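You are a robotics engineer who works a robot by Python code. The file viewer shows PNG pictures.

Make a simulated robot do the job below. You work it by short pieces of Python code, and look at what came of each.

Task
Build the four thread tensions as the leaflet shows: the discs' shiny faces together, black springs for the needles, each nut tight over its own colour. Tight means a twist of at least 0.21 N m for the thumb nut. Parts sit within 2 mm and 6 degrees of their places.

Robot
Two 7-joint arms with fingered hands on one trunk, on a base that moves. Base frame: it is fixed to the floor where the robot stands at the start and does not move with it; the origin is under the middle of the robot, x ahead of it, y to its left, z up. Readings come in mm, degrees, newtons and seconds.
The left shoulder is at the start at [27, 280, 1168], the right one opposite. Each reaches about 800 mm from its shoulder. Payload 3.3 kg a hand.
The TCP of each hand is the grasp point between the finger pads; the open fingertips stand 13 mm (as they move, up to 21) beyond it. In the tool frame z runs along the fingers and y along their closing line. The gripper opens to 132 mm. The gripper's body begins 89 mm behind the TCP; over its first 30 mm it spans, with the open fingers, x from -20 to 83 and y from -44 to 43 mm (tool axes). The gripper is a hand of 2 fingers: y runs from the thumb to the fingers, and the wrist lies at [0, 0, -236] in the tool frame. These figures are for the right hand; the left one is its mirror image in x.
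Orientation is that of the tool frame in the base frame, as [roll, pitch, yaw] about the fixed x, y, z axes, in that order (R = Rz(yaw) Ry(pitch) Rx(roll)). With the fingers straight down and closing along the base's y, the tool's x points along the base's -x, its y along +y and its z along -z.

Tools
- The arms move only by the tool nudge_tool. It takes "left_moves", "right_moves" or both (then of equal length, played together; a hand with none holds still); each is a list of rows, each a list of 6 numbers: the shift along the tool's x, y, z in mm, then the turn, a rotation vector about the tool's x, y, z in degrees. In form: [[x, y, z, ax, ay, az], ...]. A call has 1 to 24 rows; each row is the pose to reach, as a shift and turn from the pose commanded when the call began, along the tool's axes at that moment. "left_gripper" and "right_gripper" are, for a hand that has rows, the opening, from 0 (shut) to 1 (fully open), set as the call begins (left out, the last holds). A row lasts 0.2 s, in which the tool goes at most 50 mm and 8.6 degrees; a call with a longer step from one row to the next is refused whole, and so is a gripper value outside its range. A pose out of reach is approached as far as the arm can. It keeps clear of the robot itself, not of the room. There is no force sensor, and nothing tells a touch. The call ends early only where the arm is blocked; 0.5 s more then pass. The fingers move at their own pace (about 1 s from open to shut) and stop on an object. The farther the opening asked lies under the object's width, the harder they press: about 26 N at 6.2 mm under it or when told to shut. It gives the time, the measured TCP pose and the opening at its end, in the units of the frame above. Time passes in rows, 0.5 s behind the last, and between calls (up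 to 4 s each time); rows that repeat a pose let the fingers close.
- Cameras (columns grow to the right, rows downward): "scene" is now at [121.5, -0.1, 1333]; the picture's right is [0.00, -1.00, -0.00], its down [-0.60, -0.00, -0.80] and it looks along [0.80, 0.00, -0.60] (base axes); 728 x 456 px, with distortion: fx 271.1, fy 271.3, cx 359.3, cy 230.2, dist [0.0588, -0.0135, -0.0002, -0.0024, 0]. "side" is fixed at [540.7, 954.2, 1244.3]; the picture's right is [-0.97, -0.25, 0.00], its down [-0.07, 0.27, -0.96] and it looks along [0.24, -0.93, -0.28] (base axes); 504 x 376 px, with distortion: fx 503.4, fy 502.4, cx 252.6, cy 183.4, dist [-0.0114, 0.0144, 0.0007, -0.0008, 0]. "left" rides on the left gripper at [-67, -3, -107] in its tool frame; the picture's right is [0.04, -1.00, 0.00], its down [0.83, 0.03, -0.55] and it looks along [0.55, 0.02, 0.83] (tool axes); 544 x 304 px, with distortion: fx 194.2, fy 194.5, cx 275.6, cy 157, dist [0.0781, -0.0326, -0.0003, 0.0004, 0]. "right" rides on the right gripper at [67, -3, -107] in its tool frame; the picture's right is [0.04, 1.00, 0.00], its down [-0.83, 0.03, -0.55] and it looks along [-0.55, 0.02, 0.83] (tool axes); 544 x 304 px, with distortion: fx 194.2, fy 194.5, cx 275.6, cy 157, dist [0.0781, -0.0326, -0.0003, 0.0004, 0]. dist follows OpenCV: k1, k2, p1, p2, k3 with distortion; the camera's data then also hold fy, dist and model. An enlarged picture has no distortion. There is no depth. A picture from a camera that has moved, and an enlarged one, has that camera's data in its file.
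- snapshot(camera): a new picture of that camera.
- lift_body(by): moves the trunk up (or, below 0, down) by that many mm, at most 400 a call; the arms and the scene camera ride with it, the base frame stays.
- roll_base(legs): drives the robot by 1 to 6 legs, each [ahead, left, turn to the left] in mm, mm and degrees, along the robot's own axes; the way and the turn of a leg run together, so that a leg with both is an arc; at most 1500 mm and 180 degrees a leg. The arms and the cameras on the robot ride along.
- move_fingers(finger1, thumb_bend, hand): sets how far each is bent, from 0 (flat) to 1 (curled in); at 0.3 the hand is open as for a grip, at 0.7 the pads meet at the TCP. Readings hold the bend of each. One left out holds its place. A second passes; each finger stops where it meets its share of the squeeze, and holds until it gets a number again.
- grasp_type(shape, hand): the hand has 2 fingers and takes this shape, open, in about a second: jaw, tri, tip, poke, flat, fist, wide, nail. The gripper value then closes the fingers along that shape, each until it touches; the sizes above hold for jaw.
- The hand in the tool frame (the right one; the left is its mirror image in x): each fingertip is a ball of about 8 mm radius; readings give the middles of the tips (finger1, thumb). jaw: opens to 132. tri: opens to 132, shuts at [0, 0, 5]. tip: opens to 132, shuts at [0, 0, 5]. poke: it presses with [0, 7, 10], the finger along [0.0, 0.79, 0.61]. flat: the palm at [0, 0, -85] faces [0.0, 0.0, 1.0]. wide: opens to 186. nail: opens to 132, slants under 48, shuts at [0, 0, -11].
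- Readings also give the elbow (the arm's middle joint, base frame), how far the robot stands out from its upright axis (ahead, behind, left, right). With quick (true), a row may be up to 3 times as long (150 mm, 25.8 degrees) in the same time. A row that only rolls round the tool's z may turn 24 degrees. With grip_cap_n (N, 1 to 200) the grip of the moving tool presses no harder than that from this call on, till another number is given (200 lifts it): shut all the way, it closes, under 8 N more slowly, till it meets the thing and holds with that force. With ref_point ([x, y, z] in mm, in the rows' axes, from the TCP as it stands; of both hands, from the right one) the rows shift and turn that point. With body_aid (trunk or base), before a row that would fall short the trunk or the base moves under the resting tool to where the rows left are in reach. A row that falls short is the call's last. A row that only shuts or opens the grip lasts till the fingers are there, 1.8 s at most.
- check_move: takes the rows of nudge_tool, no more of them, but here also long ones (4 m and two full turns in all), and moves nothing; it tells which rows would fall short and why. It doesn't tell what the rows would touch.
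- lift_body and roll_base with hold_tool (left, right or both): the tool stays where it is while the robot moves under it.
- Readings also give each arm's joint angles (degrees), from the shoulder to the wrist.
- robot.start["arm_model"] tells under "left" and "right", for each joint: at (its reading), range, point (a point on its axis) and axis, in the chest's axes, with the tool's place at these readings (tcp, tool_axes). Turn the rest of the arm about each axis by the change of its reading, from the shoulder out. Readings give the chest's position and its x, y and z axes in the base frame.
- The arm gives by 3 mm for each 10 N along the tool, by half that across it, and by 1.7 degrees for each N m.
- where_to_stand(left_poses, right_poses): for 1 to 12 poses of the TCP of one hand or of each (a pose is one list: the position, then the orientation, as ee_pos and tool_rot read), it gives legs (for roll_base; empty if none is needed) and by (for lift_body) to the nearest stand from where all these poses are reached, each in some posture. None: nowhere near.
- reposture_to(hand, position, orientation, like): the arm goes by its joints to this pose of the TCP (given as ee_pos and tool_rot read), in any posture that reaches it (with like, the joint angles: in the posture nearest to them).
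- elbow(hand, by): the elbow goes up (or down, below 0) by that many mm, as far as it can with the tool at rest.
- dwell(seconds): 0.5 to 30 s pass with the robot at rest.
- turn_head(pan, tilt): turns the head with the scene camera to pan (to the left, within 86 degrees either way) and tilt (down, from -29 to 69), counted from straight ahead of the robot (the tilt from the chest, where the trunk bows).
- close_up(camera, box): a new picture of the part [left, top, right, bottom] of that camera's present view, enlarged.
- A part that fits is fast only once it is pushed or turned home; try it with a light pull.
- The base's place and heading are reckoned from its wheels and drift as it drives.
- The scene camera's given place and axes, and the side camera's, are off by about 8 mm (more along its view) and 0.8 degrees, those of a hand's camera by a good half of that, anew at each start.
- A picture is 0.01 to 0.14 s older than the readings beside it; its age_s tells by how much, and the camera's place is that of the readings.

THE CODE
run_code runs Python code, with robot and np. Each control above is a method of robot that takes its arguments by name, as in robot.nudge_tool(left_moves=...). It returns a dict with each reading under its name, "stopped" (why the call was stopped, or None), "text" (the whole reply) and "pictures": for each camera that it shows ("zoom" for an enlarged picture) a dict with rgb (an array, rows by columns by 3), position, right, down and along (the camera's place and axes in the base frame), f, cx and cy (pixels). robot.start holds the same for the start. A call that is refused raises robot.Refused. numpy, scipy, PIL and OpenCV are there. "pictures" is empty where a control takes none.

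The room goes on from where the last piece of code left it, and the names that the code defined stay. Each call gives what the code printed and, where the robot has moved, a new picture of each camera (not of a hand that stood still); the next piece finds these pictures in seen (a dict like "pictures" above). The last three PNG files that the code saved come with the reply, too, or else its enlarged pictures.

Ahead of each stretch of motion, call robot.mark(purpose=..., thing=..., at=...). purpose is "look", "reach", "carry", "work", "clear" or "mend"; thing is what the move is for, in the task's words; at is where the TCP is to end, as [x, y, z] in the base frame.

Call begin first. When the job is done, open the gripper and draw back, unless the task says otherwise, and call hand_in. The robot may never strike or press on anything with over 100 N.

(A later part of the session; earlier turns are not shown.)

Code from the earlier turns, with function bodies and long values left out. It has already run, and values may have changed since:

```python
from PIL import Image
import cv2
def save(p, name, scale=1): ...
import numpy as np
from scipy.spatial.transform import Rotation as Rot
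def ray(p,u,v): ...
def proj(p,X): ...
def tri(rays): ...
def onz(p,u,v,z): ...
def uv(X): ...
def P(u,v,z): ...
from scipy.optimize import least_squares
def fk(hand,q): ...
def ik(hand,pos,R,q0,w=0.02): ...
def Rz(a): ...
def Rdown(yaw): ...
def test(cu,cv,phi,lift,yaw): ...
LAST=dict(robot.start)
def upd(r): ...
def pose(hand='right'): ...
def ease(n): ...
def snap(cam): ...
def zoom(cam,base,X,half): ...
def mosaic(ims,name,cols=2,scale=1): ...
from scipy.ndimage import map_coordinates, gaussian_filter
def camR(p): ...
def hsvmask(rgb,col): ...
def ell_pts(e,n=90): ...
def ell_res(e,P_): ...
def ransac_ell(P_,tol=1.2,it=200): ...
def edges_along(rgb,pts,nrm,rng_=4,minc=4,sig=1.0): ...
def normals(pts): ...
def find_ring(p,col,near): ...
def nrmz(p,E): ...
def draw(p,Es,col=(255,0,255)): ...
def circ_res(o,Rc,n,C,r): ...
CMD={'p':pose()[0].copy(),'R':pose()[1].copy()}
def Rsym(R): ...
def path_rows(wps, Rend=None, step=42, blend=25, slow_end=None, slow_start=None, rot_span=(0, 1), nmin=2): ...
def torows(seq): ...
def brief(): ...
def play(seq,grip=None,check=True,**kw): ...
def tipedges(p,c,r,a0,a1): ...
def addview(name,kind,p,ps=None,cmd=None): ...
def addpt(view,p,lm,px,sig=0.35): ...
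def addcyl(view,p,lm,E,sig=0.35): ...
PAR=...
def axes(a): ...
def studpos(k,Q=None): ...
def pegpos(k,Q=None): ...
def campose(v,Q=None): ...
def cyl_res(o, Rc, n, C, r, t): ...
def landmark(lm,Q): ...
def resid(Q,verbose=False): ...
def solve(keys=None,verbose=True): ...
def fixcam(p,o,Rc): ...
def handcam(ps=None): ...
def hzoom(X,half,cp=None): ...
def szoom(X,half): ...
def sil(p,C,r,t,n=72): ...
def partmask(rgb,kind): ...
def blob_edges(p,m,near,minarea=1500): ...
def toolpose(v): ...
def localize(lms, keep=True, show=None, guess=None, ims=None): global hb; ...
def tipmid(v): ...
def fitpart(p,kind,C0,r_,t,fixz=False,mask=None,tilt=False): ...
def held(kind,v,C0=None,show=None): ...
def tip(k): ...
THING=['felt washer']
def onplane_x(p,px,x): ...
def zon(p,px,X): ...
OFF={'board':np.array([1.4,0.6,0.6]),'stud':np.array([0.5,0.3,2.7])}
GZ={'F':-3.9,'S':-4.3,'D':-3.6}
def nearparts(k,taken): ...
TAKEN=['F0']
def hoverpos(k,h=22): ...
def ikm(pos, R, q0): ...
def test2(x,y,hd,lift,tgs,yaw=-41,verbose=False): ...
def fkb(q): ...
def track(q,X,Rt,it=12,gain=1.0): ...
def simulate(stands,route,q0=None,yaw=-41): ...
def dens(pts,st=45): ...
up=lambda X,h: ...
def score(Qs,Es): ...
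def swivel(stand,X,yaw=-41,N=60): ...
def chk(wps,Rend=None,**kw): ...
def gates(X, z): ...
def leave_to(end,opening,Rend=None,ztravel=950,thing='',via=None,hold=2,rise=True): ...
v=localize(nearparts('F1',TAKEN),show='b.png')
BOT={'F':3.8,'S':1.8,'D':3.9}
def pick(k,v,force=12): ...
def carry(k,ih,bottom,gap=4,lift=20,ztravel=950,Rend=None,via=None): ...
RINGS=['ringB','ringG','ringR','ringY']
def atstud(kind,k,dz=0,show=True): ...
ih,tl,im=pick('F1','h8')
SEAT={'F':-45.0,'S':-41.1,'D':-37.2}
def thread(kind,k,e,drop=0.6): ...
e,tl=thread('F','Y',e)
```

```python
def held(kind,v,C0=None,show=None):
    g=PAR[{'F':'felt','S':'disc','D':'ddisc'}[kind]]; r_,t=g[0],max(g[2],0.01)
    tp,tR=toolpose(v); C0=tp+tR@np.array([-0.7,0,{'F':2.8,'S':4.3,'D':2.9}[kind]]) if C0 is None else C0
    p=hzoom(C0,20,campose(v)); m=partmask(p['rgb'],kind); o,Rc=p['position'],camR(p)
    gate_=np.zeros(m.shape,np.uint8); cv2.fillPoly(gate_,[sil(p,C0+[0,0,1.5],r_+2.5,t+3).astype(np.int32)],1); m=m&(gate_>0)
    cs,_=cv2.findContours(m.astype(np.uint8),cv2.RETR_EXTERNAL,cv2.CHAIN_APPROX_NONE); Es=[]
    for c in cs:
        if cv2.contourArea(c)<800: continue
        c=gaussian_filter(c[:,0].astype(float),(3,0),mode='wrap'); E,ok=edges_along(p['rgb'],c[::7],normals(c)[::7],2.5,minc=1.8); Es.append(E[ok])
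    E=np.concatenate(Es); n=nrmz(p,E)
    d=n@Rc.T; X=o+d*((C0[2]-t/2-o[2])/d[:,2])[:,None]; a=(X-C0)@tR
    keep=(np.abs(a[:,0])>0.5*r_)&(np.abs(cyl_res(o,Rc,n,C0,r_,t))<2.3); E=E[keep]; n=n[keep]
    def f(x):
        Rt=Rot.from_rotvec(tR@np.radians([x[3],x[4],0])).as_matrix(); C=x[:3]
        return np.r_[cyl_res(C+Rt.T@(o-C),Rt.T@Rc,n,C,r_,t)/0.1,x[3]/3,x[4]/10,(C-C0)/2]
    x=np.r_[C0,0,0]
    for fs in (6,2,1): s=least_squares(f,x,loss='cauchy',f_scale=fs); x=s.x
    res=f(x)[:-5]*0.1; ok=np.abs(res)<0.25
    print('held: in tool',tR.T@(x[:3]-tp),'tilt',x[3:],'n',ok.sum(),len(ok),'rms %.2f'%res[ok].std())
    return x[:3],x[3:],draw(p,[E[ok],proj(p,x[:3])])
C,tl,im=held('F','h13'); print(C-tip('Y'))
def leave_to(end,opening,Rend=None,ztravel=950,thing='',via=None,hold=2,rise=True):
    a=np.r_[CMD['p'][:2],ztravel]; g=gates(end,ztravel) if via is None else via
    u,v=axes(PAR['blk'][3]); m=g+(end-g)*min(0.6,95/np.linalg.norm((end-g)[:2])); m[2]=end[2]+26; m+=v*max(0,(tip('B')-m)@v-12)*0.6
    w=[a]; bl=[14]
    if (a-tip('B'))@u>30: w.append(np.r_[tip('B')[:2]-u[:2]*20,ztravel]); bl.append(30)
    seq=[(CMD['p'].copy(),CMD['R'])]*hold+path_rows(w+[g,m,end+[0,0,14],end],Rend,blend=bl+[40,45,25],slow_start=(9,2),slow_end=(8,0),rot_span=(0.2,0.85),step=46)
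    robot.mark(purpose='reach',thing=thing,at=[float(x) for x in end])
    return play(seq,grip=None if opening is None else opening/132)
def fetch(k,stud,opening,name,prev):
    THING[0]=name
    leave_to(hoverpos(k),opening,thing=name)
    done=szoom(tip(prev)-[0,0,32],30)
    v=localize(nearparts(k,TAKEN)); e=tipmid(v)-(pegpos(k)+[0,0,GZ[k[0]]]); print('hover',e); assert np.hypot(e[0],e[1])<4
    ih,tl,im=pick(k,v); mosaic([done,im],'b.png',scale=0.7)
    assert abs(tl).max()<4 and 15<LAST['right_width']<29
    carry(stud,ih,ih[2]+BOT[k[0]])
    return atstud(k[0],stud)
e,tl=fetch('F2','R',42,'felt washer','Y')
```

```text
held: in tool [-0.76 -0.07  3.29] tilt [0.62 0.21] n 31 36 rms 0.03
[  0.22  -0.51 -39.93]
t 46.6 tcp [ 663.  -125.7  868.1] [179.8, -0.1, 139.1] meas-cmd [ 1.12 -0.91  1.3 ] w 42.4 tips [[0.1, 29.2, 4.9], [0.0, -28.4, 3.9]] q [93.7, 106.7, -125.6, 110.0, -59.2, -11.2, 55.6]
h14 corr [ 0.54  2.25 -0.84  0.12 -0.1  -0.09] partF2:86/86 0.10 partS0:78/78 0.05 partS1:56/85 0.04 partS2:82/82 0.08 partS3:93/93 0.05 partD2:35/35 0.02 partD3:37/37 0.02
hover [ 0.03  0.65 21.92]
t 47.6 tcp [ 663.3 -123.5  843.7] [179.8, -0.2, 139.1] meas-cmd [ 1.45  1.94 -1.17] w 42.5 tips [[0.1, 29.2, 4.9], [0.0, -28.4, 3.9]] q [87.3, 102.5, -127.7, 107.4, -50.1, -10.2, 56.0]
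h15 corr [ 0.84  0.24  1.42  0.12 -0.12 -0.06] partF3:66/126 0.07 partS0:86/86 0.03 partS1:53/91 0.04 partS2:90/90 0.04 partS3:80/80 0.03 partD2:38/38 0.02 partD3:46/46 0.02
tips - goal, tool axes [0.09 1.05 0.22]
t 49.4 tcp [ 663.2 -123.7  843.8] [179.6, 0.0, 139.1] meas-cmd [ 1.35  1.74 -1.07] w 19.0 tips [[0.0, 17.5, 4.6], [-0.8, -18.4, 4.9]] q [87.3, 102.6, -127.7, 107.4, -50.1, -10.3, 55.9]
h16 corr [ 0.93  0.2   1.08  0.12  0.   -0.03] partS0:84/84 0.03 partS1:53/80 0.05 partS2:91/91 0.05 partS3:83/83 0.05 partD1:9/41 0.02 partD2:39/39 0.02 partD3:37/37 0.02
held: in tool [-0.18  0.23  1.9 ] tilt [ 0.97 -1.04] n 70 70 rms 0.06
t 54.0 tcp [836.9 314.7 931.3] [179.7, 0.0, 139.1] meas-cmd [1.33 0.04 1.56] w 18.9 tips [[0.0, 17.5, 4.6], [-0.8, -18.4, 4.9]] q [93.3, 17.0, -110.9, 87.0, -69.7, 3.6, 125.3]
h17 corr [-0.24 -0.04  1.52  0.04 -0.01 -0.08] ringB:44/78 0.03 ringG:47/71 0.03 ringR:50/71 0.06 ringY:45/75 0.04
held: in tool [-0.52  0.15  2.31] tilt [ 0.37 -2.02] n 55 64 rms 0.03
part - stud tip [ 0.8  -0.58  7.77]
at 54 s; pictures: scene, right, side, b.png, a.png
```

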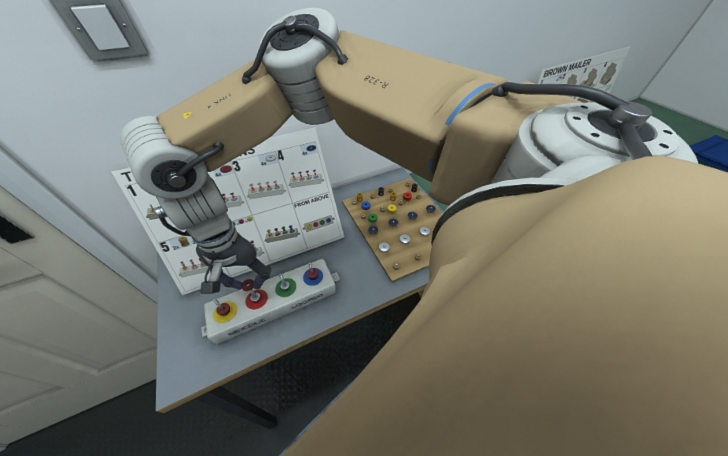

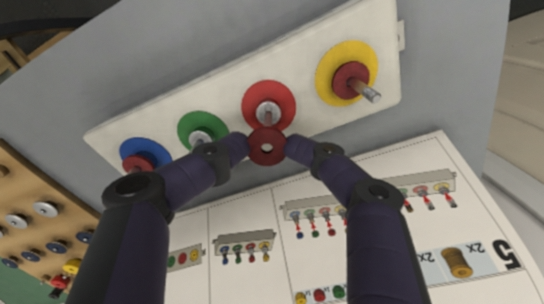

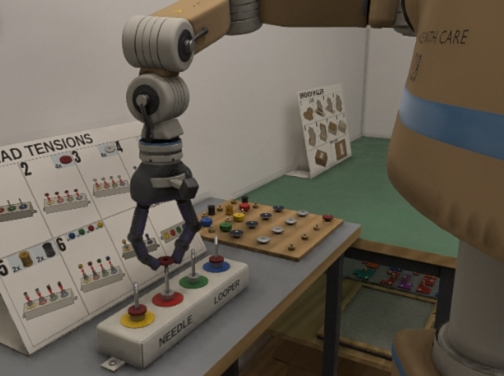

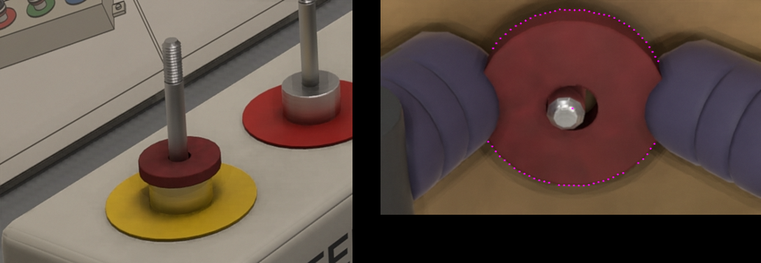

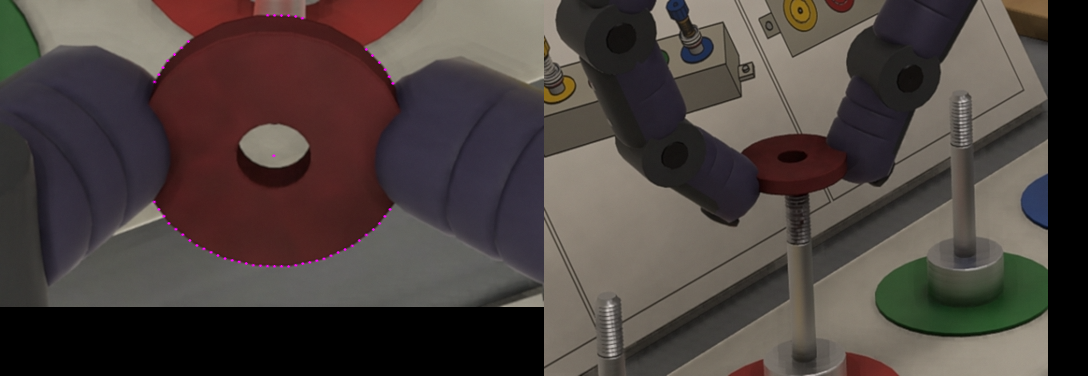

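```python
def tipmid(v):
    tp,tR=toolpose(v); return tp+tR@np.array([-0.3,0,5.0])
e,tl=thread('F','R',e,drop=0.4)
```

```text
t 55.1 tcp [835.6 314.9 920.5] [179.7, -0.1, 139.1] meas-cmd [ 0.63 -0.19  1.73] w 18.9 tips [[0.0, 17.5, 4.6], [-0.8, -18.4, 4.9]] q [91.8, 16.7, -111.3, 86.2, -68.8, 2.5, 125.0]
h18 corr [-0.6  -0.14  1.53 -0.02 -0.01 -0.11] ringB:37/65 0.03 ringG:50/75 0.03 ringR:52/68 0.04 ringY:50/80 0.05
held: in tool [-0.46  0.18  2.16] tilt [ 0.36 -1.87] n 56 69 rms 0.03
part - stud tip [-0.89 -0.4  -2.86]
t 56.5 tcp [836.7 316.  883.8] [179.7, -0.1, 139.1] meas-cmd [1.11 0.63 2.96] w 18.9 tips [[0.0, 17.5, 4.6], [-0.8, -18.4, 4.9]] q [88.1, 14.7, -115.4, 81.7, -63.6, 1.2, 123.0]
h19 corr [-0.93 -0.57  0.1  -0.03 -0.01 -0.1 ] ringB:39/72 0.03 ringG:50/85 0.04 ringR:44/79 0.04 ringY:53/84 0.06
held: in tool [ 10.22   0.37 -17.58] tilt [-1.38 18.95] n 35 59 rms 0.05
part - stud tip [ -8.1    7.32 -21.24]
at 56 s; pictures: scene, right, side, a.png
```

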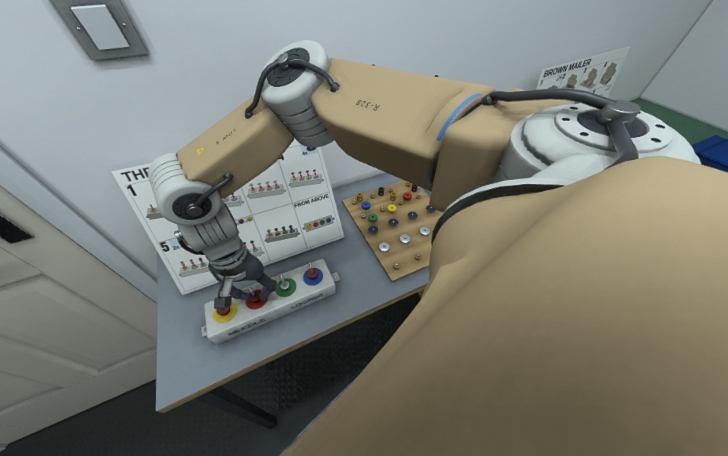

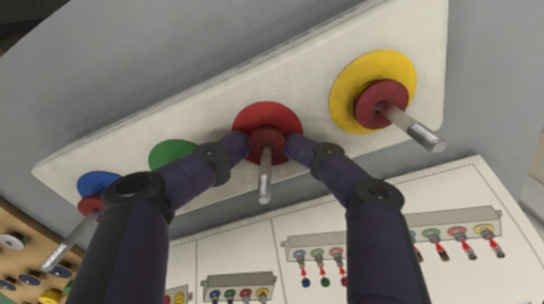

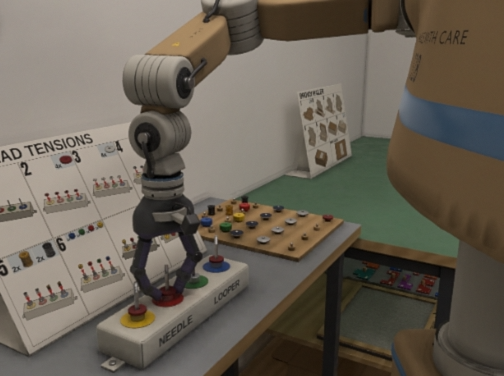

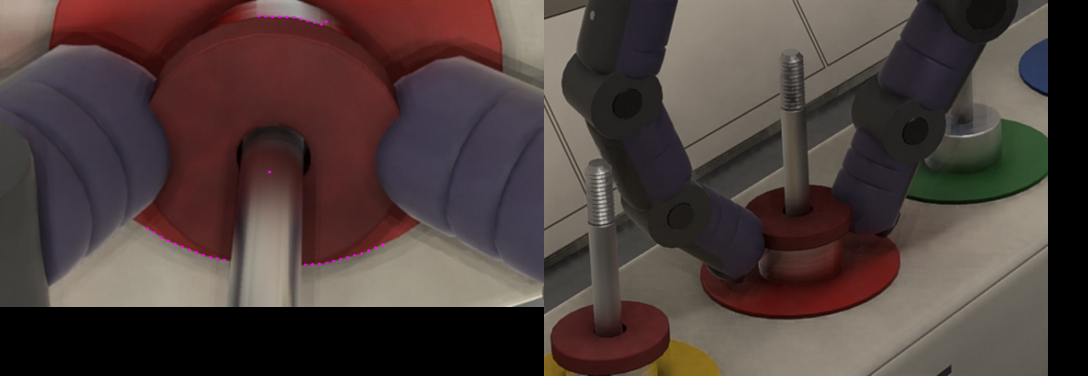

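```python
SET=np.array([0.4,0.05,3.0])
for k in 'BGRY': OFF['stud'+k]=SET.copy()
HOV={}
def atstud(kind,k,dz=0,show=True):
    v=localize(RINGS); C,tl,im=held(kind,v); e=C-tip(k); HOV['off']=toolpose(v)[0]-CMD['p']; HOV['v']=v; print('part - stud tip',e,'true - cmd',HOV['off'])
    if show: mosaic([im,szoom(tip(k)+[0,0,dz],28)],'a.png',scale=0.8)
    return e,tl
def thread(kind,k,e,drop=0.4):
    es=e-0.7*(HOV['off']-SET); a=CMD['p']-np.array([es[0],es[1],0]); gap=e[2]-BOT[kind]; D=gap+7
    robot.mark(purpose='carry',thing=THING[0],at=[float(x) for x in a+[0,0,SEAT[kind]-gap]])
    play([(a-[0,0,z],CMD['R']) for z in (0.12*D,0.35*D,0.65*D,D)])
    e2,tl=atstud(kind,k,show=False)
    assert abs(e2[2]-(e[2]-D))<2.0 and np.hypot(e2[0],e2[1])<1.3 and abs(tl).max()<5, 'not threaded'
    end=CMD['p']+[-0.6*e2[0],-0.6*e2[1],SEAT[kind]+drop+BOT[kind]-e2[2]]; z0=toolpose(HOV['v'])[0][2]
    play(path_rows([end],slow_start=(6,0),slow_end=(3,1.5),step=11))
    v=localize(RINGS); print('underside over its seat: %.1f'%(e2[2]+toolpose(v)[0][2]-z0-BOT[kind]-SEAT[kind]))
    mosaic([hzoom(tipmid(v),20,campose(v)),szoom(tip(k)+[0,0,-33],28)],'a.png',scale=0.8)
e,tl=fetch('F3','G',42,'felt washer','R')
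```

```text
t 62.2 tcp [ 644.5 -188.9  866.6] [179.7, -0.1, 139.1] meas-cmd [ 1.24 -0.12 -1.33] w 41.7 tips [[0.0, 28.4, 5.8], [-0.2, -29.5, 5.1]] q [90.7, 111.1, -122.9, 98.2, -57.5, -4.2, 41.0]
h20 corr [ 0.7   2.35  0.65 -0.02 -0.12 -0.18] partF3:83/84 0.08 partS1:88/88 0.03 partS2:57/87 0.04 partS3:83/83 0.04 partD3:35/35 0.05
hover [-0.1   0.12 21.31]
t 63.3 tcp [ 644.5 -190.   845.7] [179.6, -0.3, 139.1] meas-cmd [ 1.14 -1.1  -0.93] w 41.7 tips [[0.0, 28.4, 5.8], [-0.2, -29.5, 5.1]] q [91.2, 108.1, -129.7, 95.5, -51.1, -3.3, 41.4]
h21 corr [ 1.26  2.83  0.73 -0.08 -0.12 -0.11] partS1:84/84 0.04 partS2:47/78 0.06 partS3:92/92 0.03 partD3:38/38 0.01
tips - goal, tool axes [-0.67 -0.06 -0.49]
t 64.6 tcp [ 644.2 -190.   845.9] [179.6, -0.2, 138.9] meas-cmd [ 0.84 -1.1  -0.73] w 18.5 tips [[0.0, 15.7, 5.6], [0.3, -18.1, 5.4]] q [91.2, 108.2, -129.6, 95.5, -51.1, -3.4, 41.3]
h22 corr [ 1.09  3.05  0.51 -0.11 -0.08  0.05] partS1:84/84 0.03 partS2:53/82 0.03 partS3:93/93 0.03 partD2:16/51 0.03 partD3:37/37 0.02
held: in tool [-0.07 -0.54  3.31] tilt [0.77 0.14] n 69 69 rms 0.07
t 69.2 tcp [819.5 251.8 932.9] [179.6, -0.1, 138.9] meas-cmd [ 1.29 -0.36  2.05] w 18.8 tips [[0.0, 15.7, 5.6], [-0.3, -17.9, 4.2]] q [95.3, 29.7, -111.8, 102.1, -69.8, 0.0, 126.8]
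h23 corr [-0.87  0.41  0.49 -0.05  0.02  0.08] ringB:49/83 0.03 ringG:46/73 0.03 ringR:77/85 0.04 ringY:49/81 0.07
held: in tool [-0.53 -0.49  3.32] tilt [ 0.53 -1.  ] n 70 70 rms 0.04
part - stud tip [ 0.41 -0.25  7.33] true - cmd [0.42 0.04 2.54]
at 69 s; pictures: scene, right, side, b.png, a.png
```

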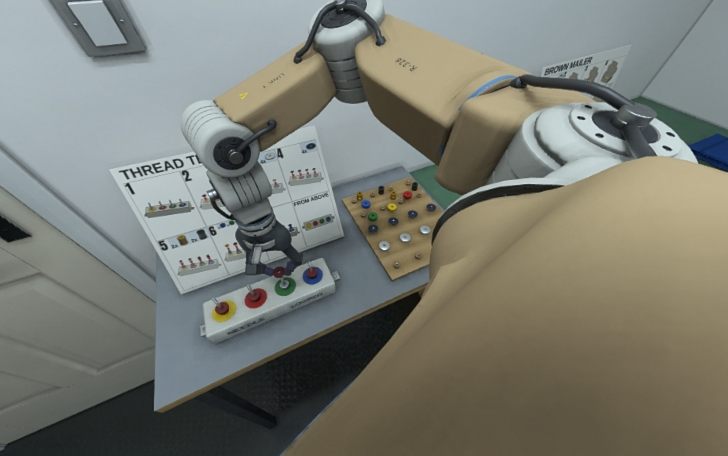

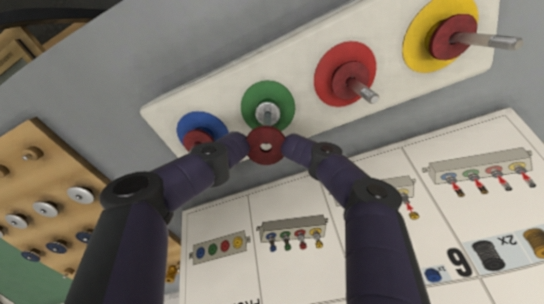

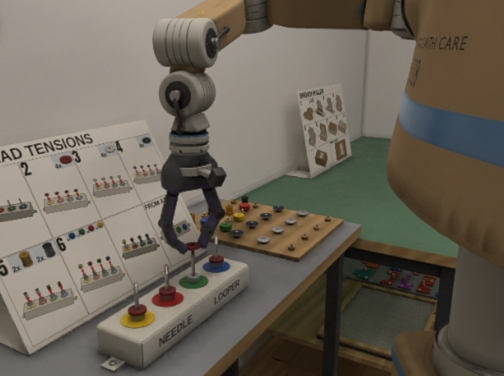

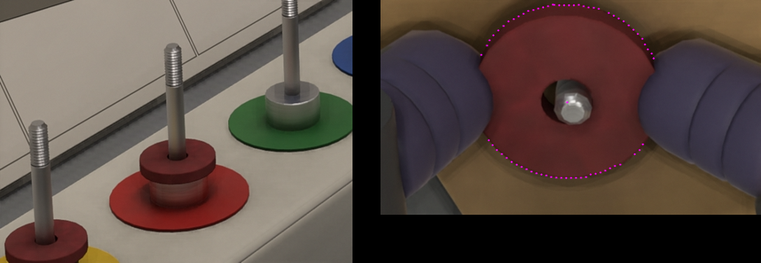

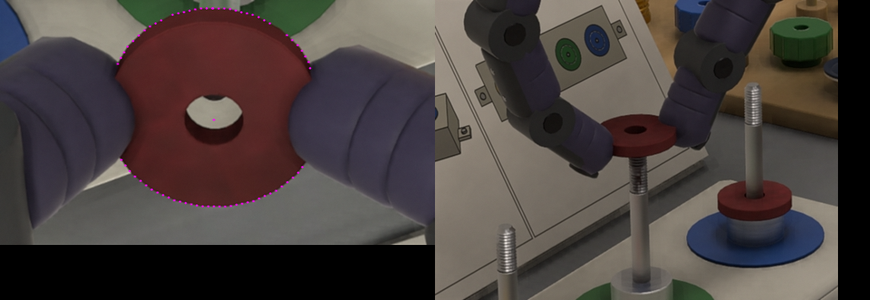

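```python
thread('F','G',e)
db=snap('side')
Z={k:szoom(pegpos(k)-[0,0,5],22) for k in ('S0','D0','S1','D1')}
mosaic(list(Z.values()),'b.png',scale=1.3)
for k,p in Z.items(): print(k,p['f'],proj(p,[pegpos(k)-[0,0,z] for z in (0,2,6,14)])*1.3)
```

```text
t 70.5 tcp [819.1 252.3 921. ] [179.6, -0.1, 138.9] meas-cmd [ 1.28 -0.11  0.68] w 18.8 tips [[0.0, 15.7, 5.6], [-0.3, -17.9, 4.2]] q [93.8, 29.4, -112.2, 101.1, -68.9, -1.2, 126.1]
h24 corr [-0.95 -0.42  1.26 -0.1   0.02  0.07] ringB:47/80 0.03 ringG:53/76 0.03 ringR:77/86 0.05 ringY:55/87 0.07
held: in tool [-0.53 -0.49  3.35] tilt [ 0.54 -1.18] n 72 72 rms 0.03
part - stud tip [-0.08 -0.59 -3.84] true - cmd [ 0.33 -0.53  1.93]
t 71.9 tcp [818.6 253.  884.6] [179.6, -0.1, 138.9] meas-cmd [0.74 0.24 1.24] w 18.7 tips [[0.0, 15.7, 5.6], [-0.3, -17.9, 4.2]] q [88.7, 27.9, -113.7, 96.5, -65.5, -4.4, 123.2]
h25 corr [-0.11  0.18  1.3  -0.11  0.04  0.09] ringB:47/81 0.03 ringG:45/73 0.03 ringR:75/81 0.04 ringY:40/72 0.06
underside over its seat: 1.0
S0 3129.9 [[325.53 228.04]
 [325.46 235.21]
 [325.31 249.52]
 [325.01 278.06]]
D0 3129.9 [[328.89 229.69]
 [328.93 236.67]
 [329.   250.61]
 [329.13 278.42]]
S1 3098.9 [[328.46 227.42]
 [328.33 234.21]
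 [328.08 247.76]
 [327.57 274.78]]
D1 3149.8 [[326.67 229.22]
 [326.64 235.95]
 [326.59 249.38]
 [326.49 276.18]]
at 72 s; pictures: scene, right, side, a.png, b.png
```

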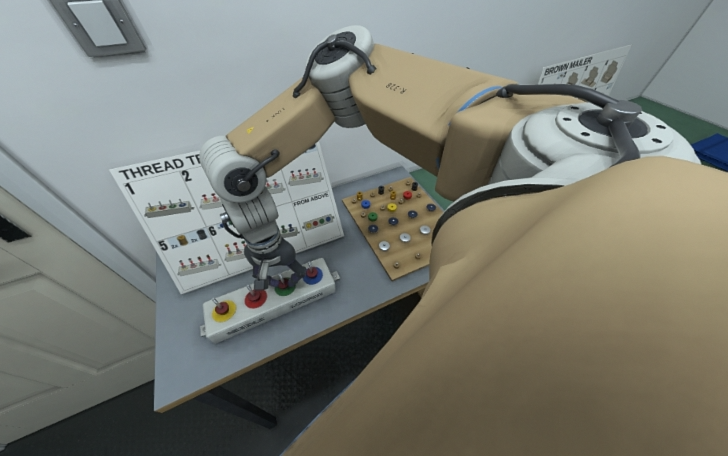

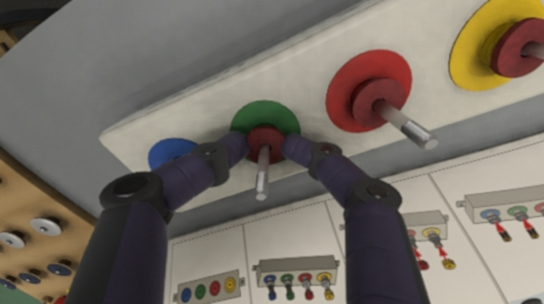

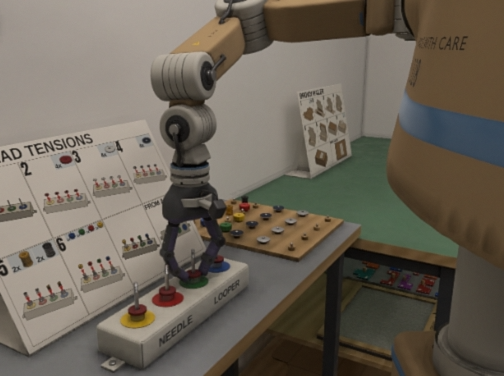

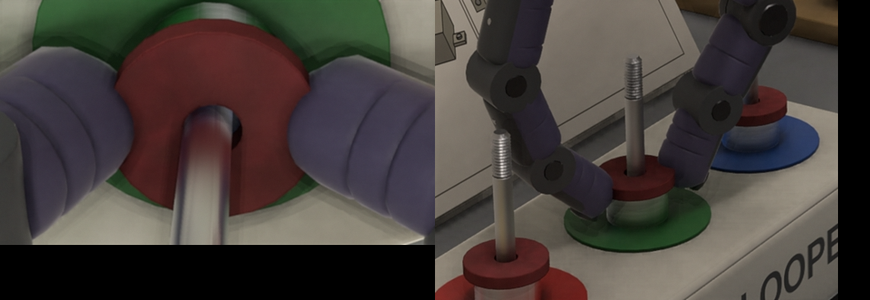

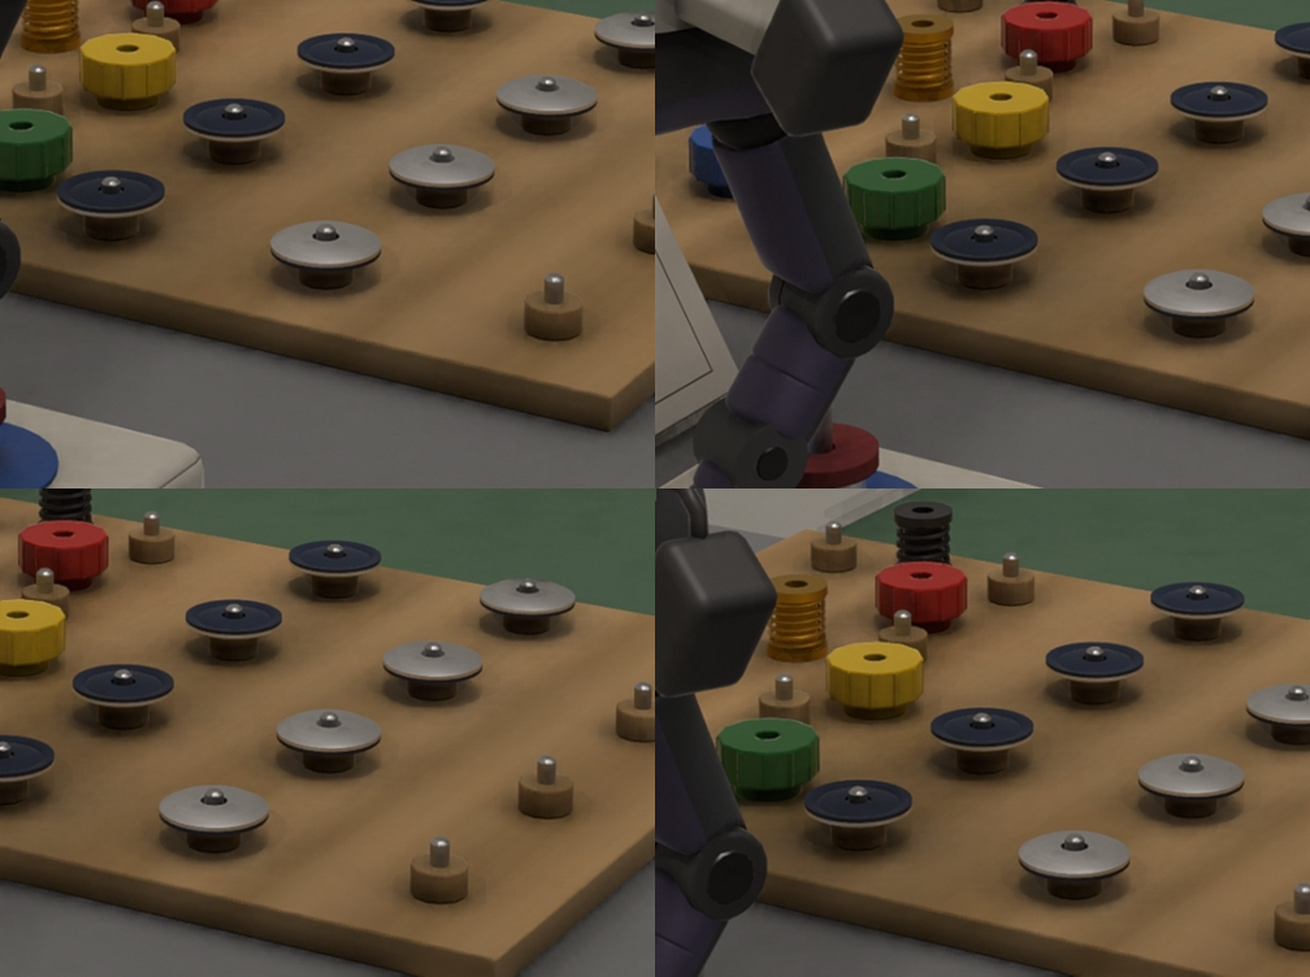

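```python
GZ.update(S=-4.4,D=-3.3); OFF['board']=np.array([1.6,0.8,0.5]); THING[0]='lower disc, shiny face up'
leave_to(hoverpos('S0'),45,thing=THING[0])
def blob_edges(p,m,near,minarea=1500,rng_=3.5):
    cs,_=cv2.findContours(m.astype(np.uint8),cv2.RETR_EXTERNAL,cv2.CHAIN_APPROX_NONE)
    cs=[c[:,0].astype(float) for c in cs if cv2.contourArea(c)>minarea]
    if not cs: return None
    c=min(cs,key=lambda c:np.linalg.norm(c.mean(0)-near)); c=gaussian_filter(c,(3,0),mode='wrap'); n=normals(c); k=max(1,len(c)//80)
    E,ok=edges_along(p['rgb'],c[::k],n[::k],rng_,minc=2.5); return E[ok]
v=localize(nearparts('S0',TAKEN),show='b.png'); print('hover',tipmid(v)-(pegpos('S0')+[0,0,GZ['S']]))
mosaic([szoom((tip('G')+tip('R'))/2-[0,0,25],75)],'a.png',cols=1)
```

```text
t 76.4 tcp [763.7 -14.8 866.4] [179.6, -0.1, 138.9] meas-cmd [ 1.96  1.78 -0.54] w 45.7 tips [[-0.3, 31.3, 5.4], [0.2, -32.6, 5.1]] q [87.7, 77.3, -120.8, 107.9, -57.7, -10.2, 83.0]
h26 corr [ 0.5   0.57  1.23 -0.08  0.06  0.03] partS0:83/83 0.04 partS2:45/93 0.07 partD0:70/71 0.07 partD1:80/80 0.04 partD2:74/74 0.03
hover [ 1.1   1.39 22.19]
at 76 s; pictures: scene, right, side, b.png, a.png
```

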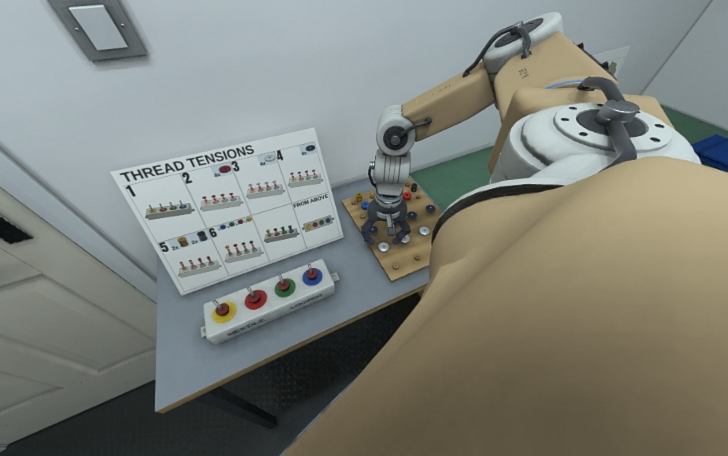

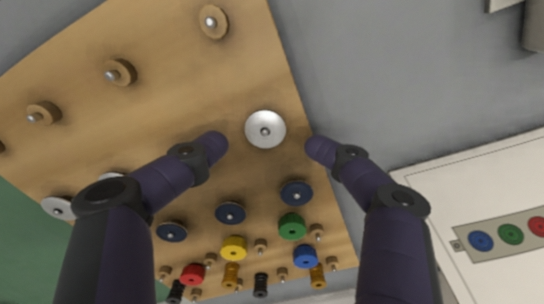

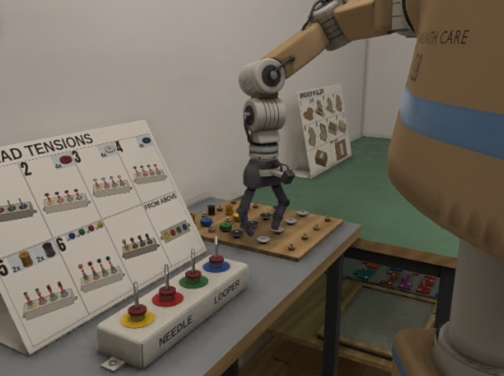

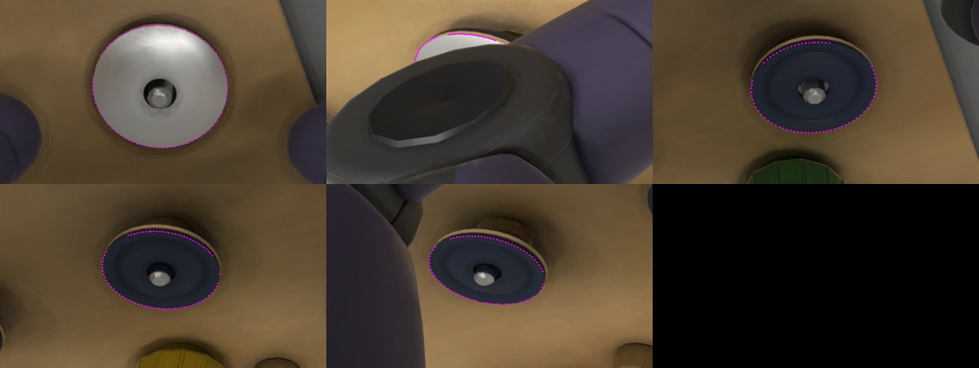

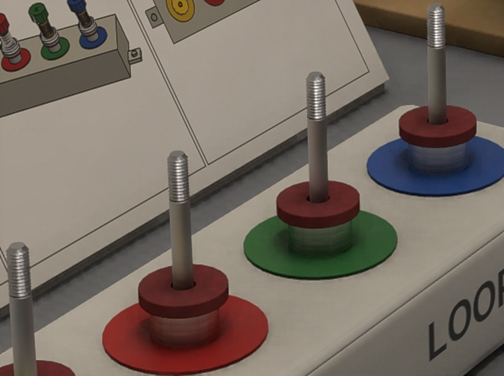

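```python
def pick(k,v,force=12):
    goal=pegpos(k)+[0,0,GZ[k[0]]]; d=goal-tipmid(v); d[:2]*=0.75; a=CMD['p']+[d[0],d[1],0]
    robot.mark(purpose='reach',thing=THING[0],at=[float(x) for x in CMD['p']+d])
    play([(a+[0,0,d[2]*s],CMD['R']) for s in (0.25,0.55,0.82,1)])
    v=localize(nearparts(k,TAKEN+[k]),guess=PAR['v_'+v][:3]); e=tipmid(v)-goal; et=CMD['R'].T@e; print('tips - goal, tool axes',et)
    if abs(et[0])>1.2 or abs(et[1])>2.2 or abs(et[2])>0.9:
        play([(CMD['p']-e,CMD['R'])])
    play([(CMD['p'],CMD['R'])],grip=0,grip_cap_n=force); TAKEN.append(k)
    v=localize(nearparts(k,TAKEN),guess=PAR['v_'+v][:3]); C,tl,im=held(k[0],v); tp,tR=toolpose(v)
    OFF['board']=0.5*OFF['board']+0.5*(tp-CMD['p']); HOV['v']=v
    return tR.T@(C-tp),tl,im
ih,tl,im=pick('S0',v)
mosaic([im,szoom(pegpos('S0'),25)],'a.png')
```

```text
t 77.5 tcp [763.1 -16.8 844.7] [179.6, -0.1, 138.9] meas-cmd [ 2.19  0.82 -0.05] w 45.7 tips [[-0.3, 31.3, 5.4], [0.2, -32.6, 5.1]] q [83.6, 75.4, -121.7, 105.0, -52.7, -10.7, 81.6]
h27 corr [-0.28  0.98  2.32 -0.09  0.11  0.07] partS1:58/113 0.08 partS2:0/43 -1.00 partD0:82/82 0.03 partD1:60/60 0.03 partD2:14/52 0.04
tips - goal, tool axes [ 0.08 -0.34 -1.58]
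t 78.6 tcp [763.  -16.2 844.3] [179.7, -0.1, 139.1] meas-cmd [1.8  1.22 1.13] w 45.7 tips [[-0.3, 31.3, 5.4], [0.2, -32.6, 5.1]] q [83.3, 75.4, -121.7, 104.7, -52.3, -10.7, 81.3]
t 79.3 tcp [761.8 -16.  845.9] [179.8, -0.1, 139.0] meas-cmd [0.6  1.42 2.73] w 35.7 tips [[0.5, 25.8, 4.9], [0.3, -26.7, 5.0]] q [83.4, 75.4, -121.7, 104.8, -52.5, -10.8, 81.4]
h28 corr [ 0.85  0.2  -0.61  0.04 -0.01 -0.03] partS1:45/94 0.10 partD0:87/87 0.03 partD1:32/47 0.04 partD2:14/58 0.02
held: in tool [-0.73  0.42  4.46] tilt [0.03 0.05] n 64 64 rms 0.02
at 79 s; pictures: scene, right, side, a.png
```

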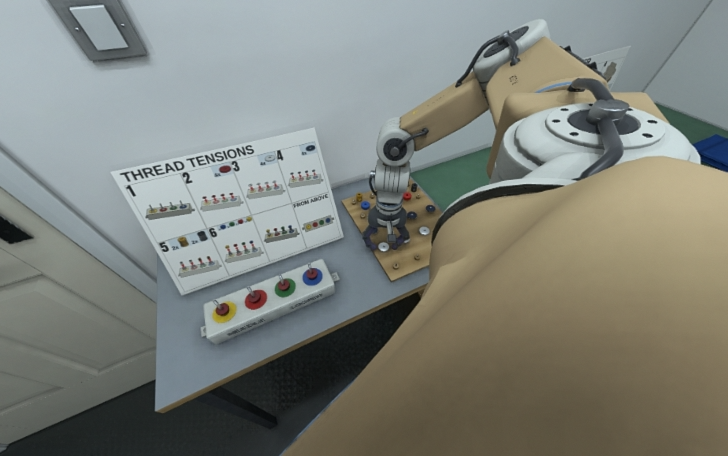

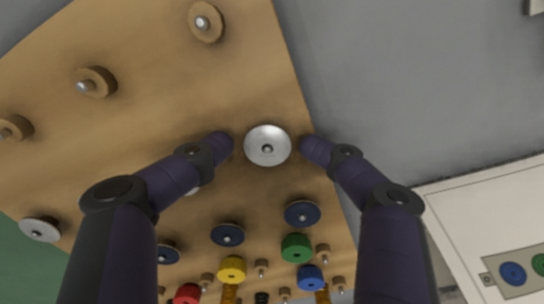

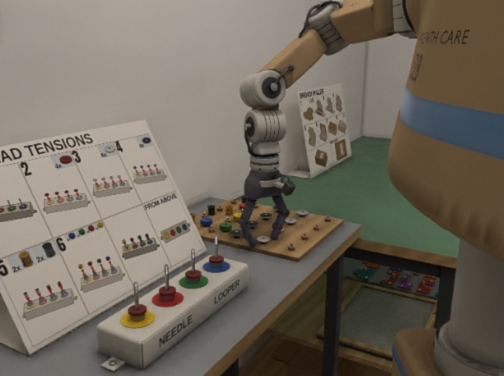

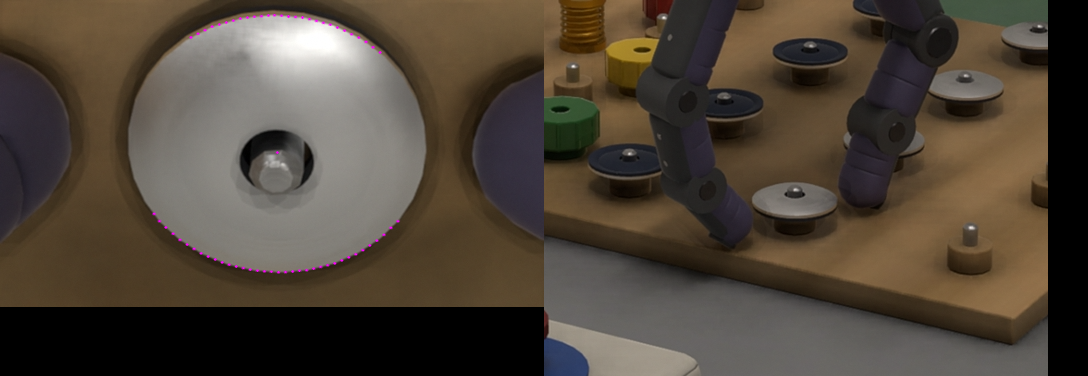

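```python
robot.mark(purpose='mend',thing=THING[0],at=[float(x) for x in CMD['p']+[0,0,1.6]])
play([(CMD['p']+[0,0,1.6],CMD['R'])]*3,grip=0,grip_cap_n=12)
v=localize(nearparts('S0',TAKEN),guess=PAR['v_h28'][:3]); C,tl,im=held('S',v); tp,tR=toolpose(v); ih=tR.T@(C-tp)
print(tp-CMD['p'],C-landmark('partS0',PAR)[0],tipmid(v)-pegpos('S0'))
mosaic([im,szoom(pegpos('S0'),25)],'a.png')
```

```text
t 80.4 tcp [761.9 -16.9 844.9] [179.7, -0.1, 139.0] meas-cmd [0.7  0.52 0.13] w 24.1 tips [[0.1, 18.5, 4.6], [0.1, -19.2, 3.0]] q [83.5, 75.6, -121.6, 105.0, -52.6, -10.8, 81.4]
h29 corr [ 0.68  1.19  1.09 -0.02  0.07 -0.05] partS2:53/81 0.04 partD0:86/86 0.03 partD1:42/50 0.04 partD2:12/45 0.02
held: in tool [-0.77 -0.03  3.98] tilt [-0.25 -0.15] n 66 67 rms 0.02
[1.38 1.71 1.21] [-0.22 -0.51  1.06] [-0.53 -0.1  -3.85]
at 80 s; pictures: scene, right, side, a.png
```

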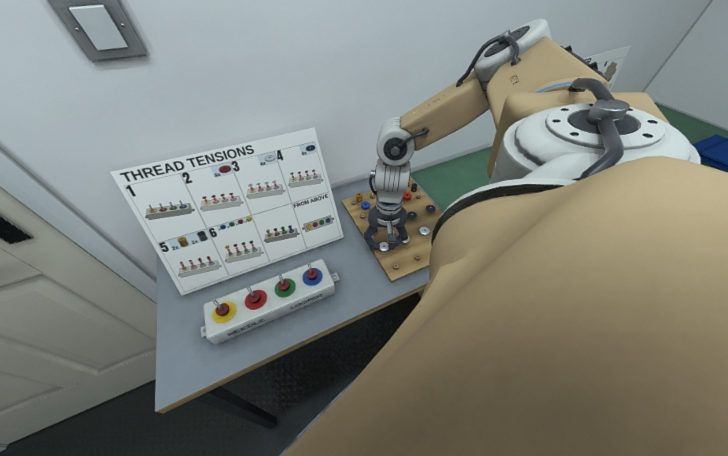

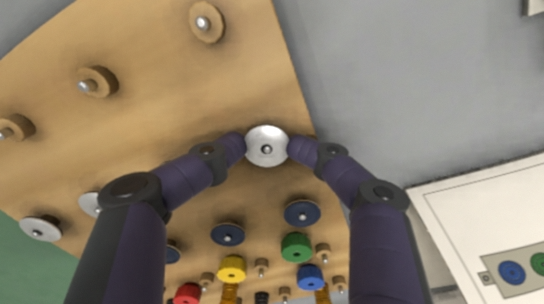

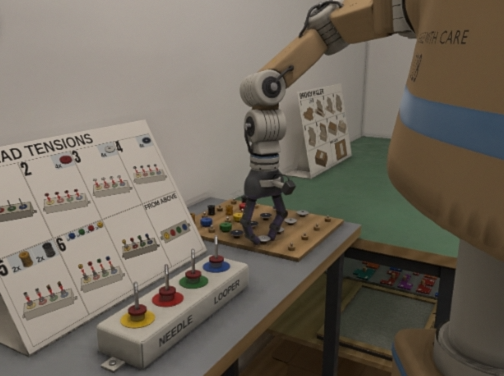

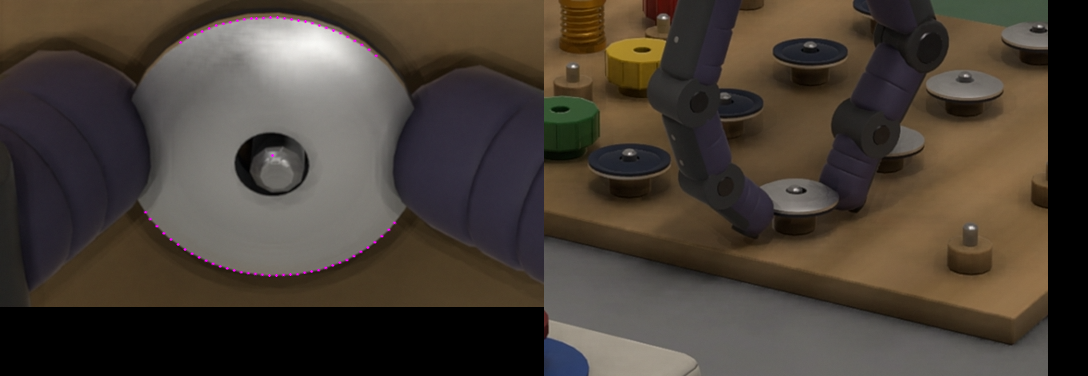

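```python
GZ['S']=-3.6
_held_mask=held
def held_model(kind,v,ih0):
    g=PAR[{'S':'disc','D':'ddisc'}[kind]]; r_=g[0]; tp,tR=toolpose(v); C0=tp+tR@ih0
    p=hzoom(C0,20,campose(v)); o,Rc=p['position'],camR(p); im=gaussian_filter(p['rgb'].astype(float),(1,1,0))
    an=np.radians(np.r_[np.linspace(-52,52,36),np.linspace(128,232,36)]); dirs=np.stack([np.cos(an),np.sin(an),0*an],1)@tR.T
    s=np.arange(-1.3,1.31,0.025); E=[]
    for i,d in enumerate(dirs):
        q=proj(p,C0+d*(r_+s[:,None])); V=np.stack([map_coordinates(im[...,c],[q[:,1],q[:,0]],order=1,mode='nearest') for c in range(3)],1)
        G=V[8:]-V[:-8]
        if kind=='S': g_=-G.mean(1) if i<36 else np.abs(G.mean(1))
        else: g_=-G[:,2] if i<36 else np.linalg.norm(G,axis=1)
        k=g_.argmax()
        if g_[k]>4 and 0<k<len(g_)-1: E.append(q[k+4])
    E=np.array(E); n=nrmz(p,E)
    def f(x):
        Rt=Rot.from_rotvec(tR@np.radians([x[3],x[4],0])).as_matrix(); C=x[:3]
        return np.r_[cyl_res(C+Rt.T@(o-C),Rt.T@Rc,n,C,r_,0.01)/0.1,x[3]/1.5,x[4]/5,(C-C0)/0.5]
    x=np.r_[C0,0,0]
    for fs in (4,2,1): x=least_squares(f,x,loss='cauchy',f_scale=fs).x
    res=f(x)[:-5]*0.1; ok=np.abs(res)<0.2
    print('held: in tool',tR.T@(x[:3]-tp),'tilt',x[3:],'n',ok.sum(),len(ok),'rms %.2f'%res[ok].std())
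    return x[:3],x[3:],draw(p,[E[ok],proj(p,x[:3])])
def atstud(kind,k,dz=0,show=True):
    v=localize(RINGS); C,tl,im=held_model(kind,v,HOV['ih']); e=C-tip(k); HOV['off']=toolpose(v)[0]-CMD['p']; HOV['v']=v; print('part - stud tip',e,'true - cmd',HOV['off'])
    if show: mosaic([im,szoom(tip(k)+[0,0,dz],28)],'a.png',scale=0.8)
    return e,tl
HOV['ih']=ih; BOT['S']=2.0
carry('Y',ih,ih[2]+BOT['S'])
e,tl=atstud('S','Y')
```

```text
t 84.6 tcp [854.7 379.2 932.7] [179.7, -0.1, 139.0] meas-cmd [1.25 0.46 2.98] w 24.0 tips [[0.1, 18.5, 4.6], [0.1, -19.2, 3.0]] q [94.0, 2.6, -114.4, 68.2, -68.1, 11.9, 122.4]
h30 corr [-1.46 -0.12  0.43  0.01  0.    0.01] ringB:46/68 0.03 ringG:51/86 0.03 ringR:61/92 0.04 ringY:51/77 0.04
held: in tool [-0.67  0.16  3.98] tilt [-0.01 -1.63] n 71 72 rms 0.03
part - stud tip [-0.55  0.51  6.41] true - cmd [-0.21  0.34  3.41]
at 85 s; pictures: scene, right, side, a.png
```

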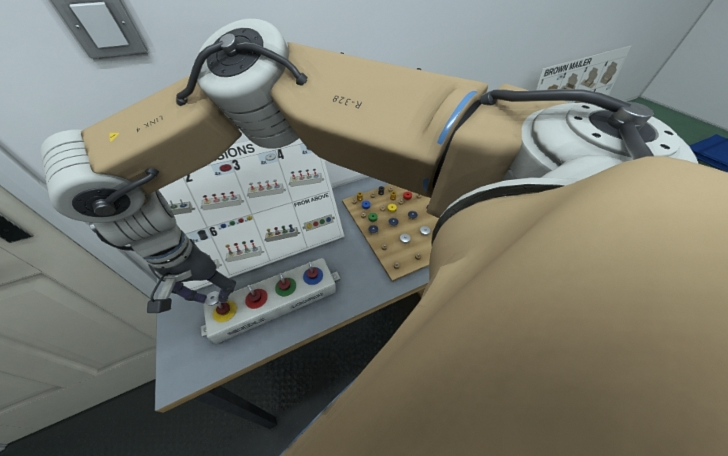

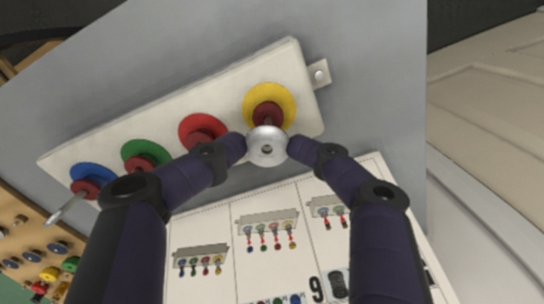

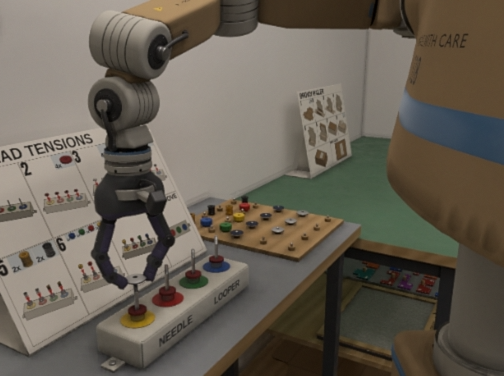

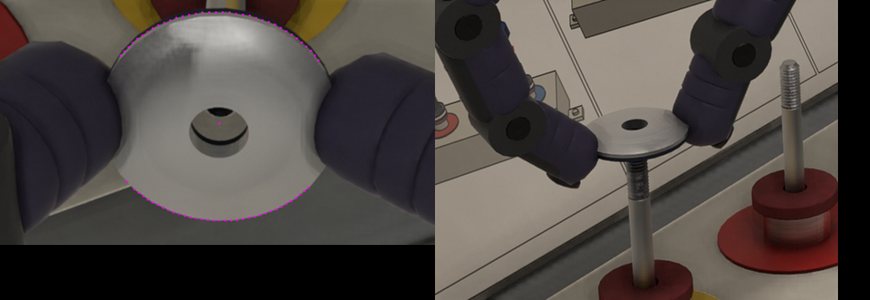

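```python
thread('S','Y',e,drop=0.6)
```

```text
t 85.9 tcp [854.4 377.5 920.2] [179.7, -0.1, 139.0] meas-cmd [ 0.83 -0.93  1.89] w 24.0 tips [[0.1, 18.5, 4.6], [0.1, -19.2, 3.0]] q [92.4, 2.4, -115.0, 67.2, -67.1, 11.0, 121.9]
h31 corr [-0.78  0.28  1.56 -0.02  0.01  0.03] ringB:41/69 0.03 ringG:50/84 0.03 ringR:58/90 0.04 ringY:55/88 0.05
held: in tool [-0.61  0.21  3.94] tilt [ 0.03 -1.62] n 71 72 rms 0.02
part - stud tip [-0.18 -0.71 -4.92] true - cmd [ 0.05 -0.65  3.46]
t 87.0 tcp [855.5 378.5 891.3] [179.7, 0.0, 139.0] meas-cmd [ 1.82 -0.35  6.57] w 15.3 tips [[-0.1, 7.9, 2.4], [0.6, -9.2, 1.4]] q [88.5, 0.7, -116.7, 62.2, -64.8, 10.2, 119.6]
h32 corr [-1.31 -0.03  1.63  0.01 -0.   -0.01] ringB:43/67 0.03 ringG:50/83 0.03 ringR:52/85 0.03 ringY:54/86 0.06
underside over its seat: 5.3
at 87 s; pictures: scene, right, side, a.png
```

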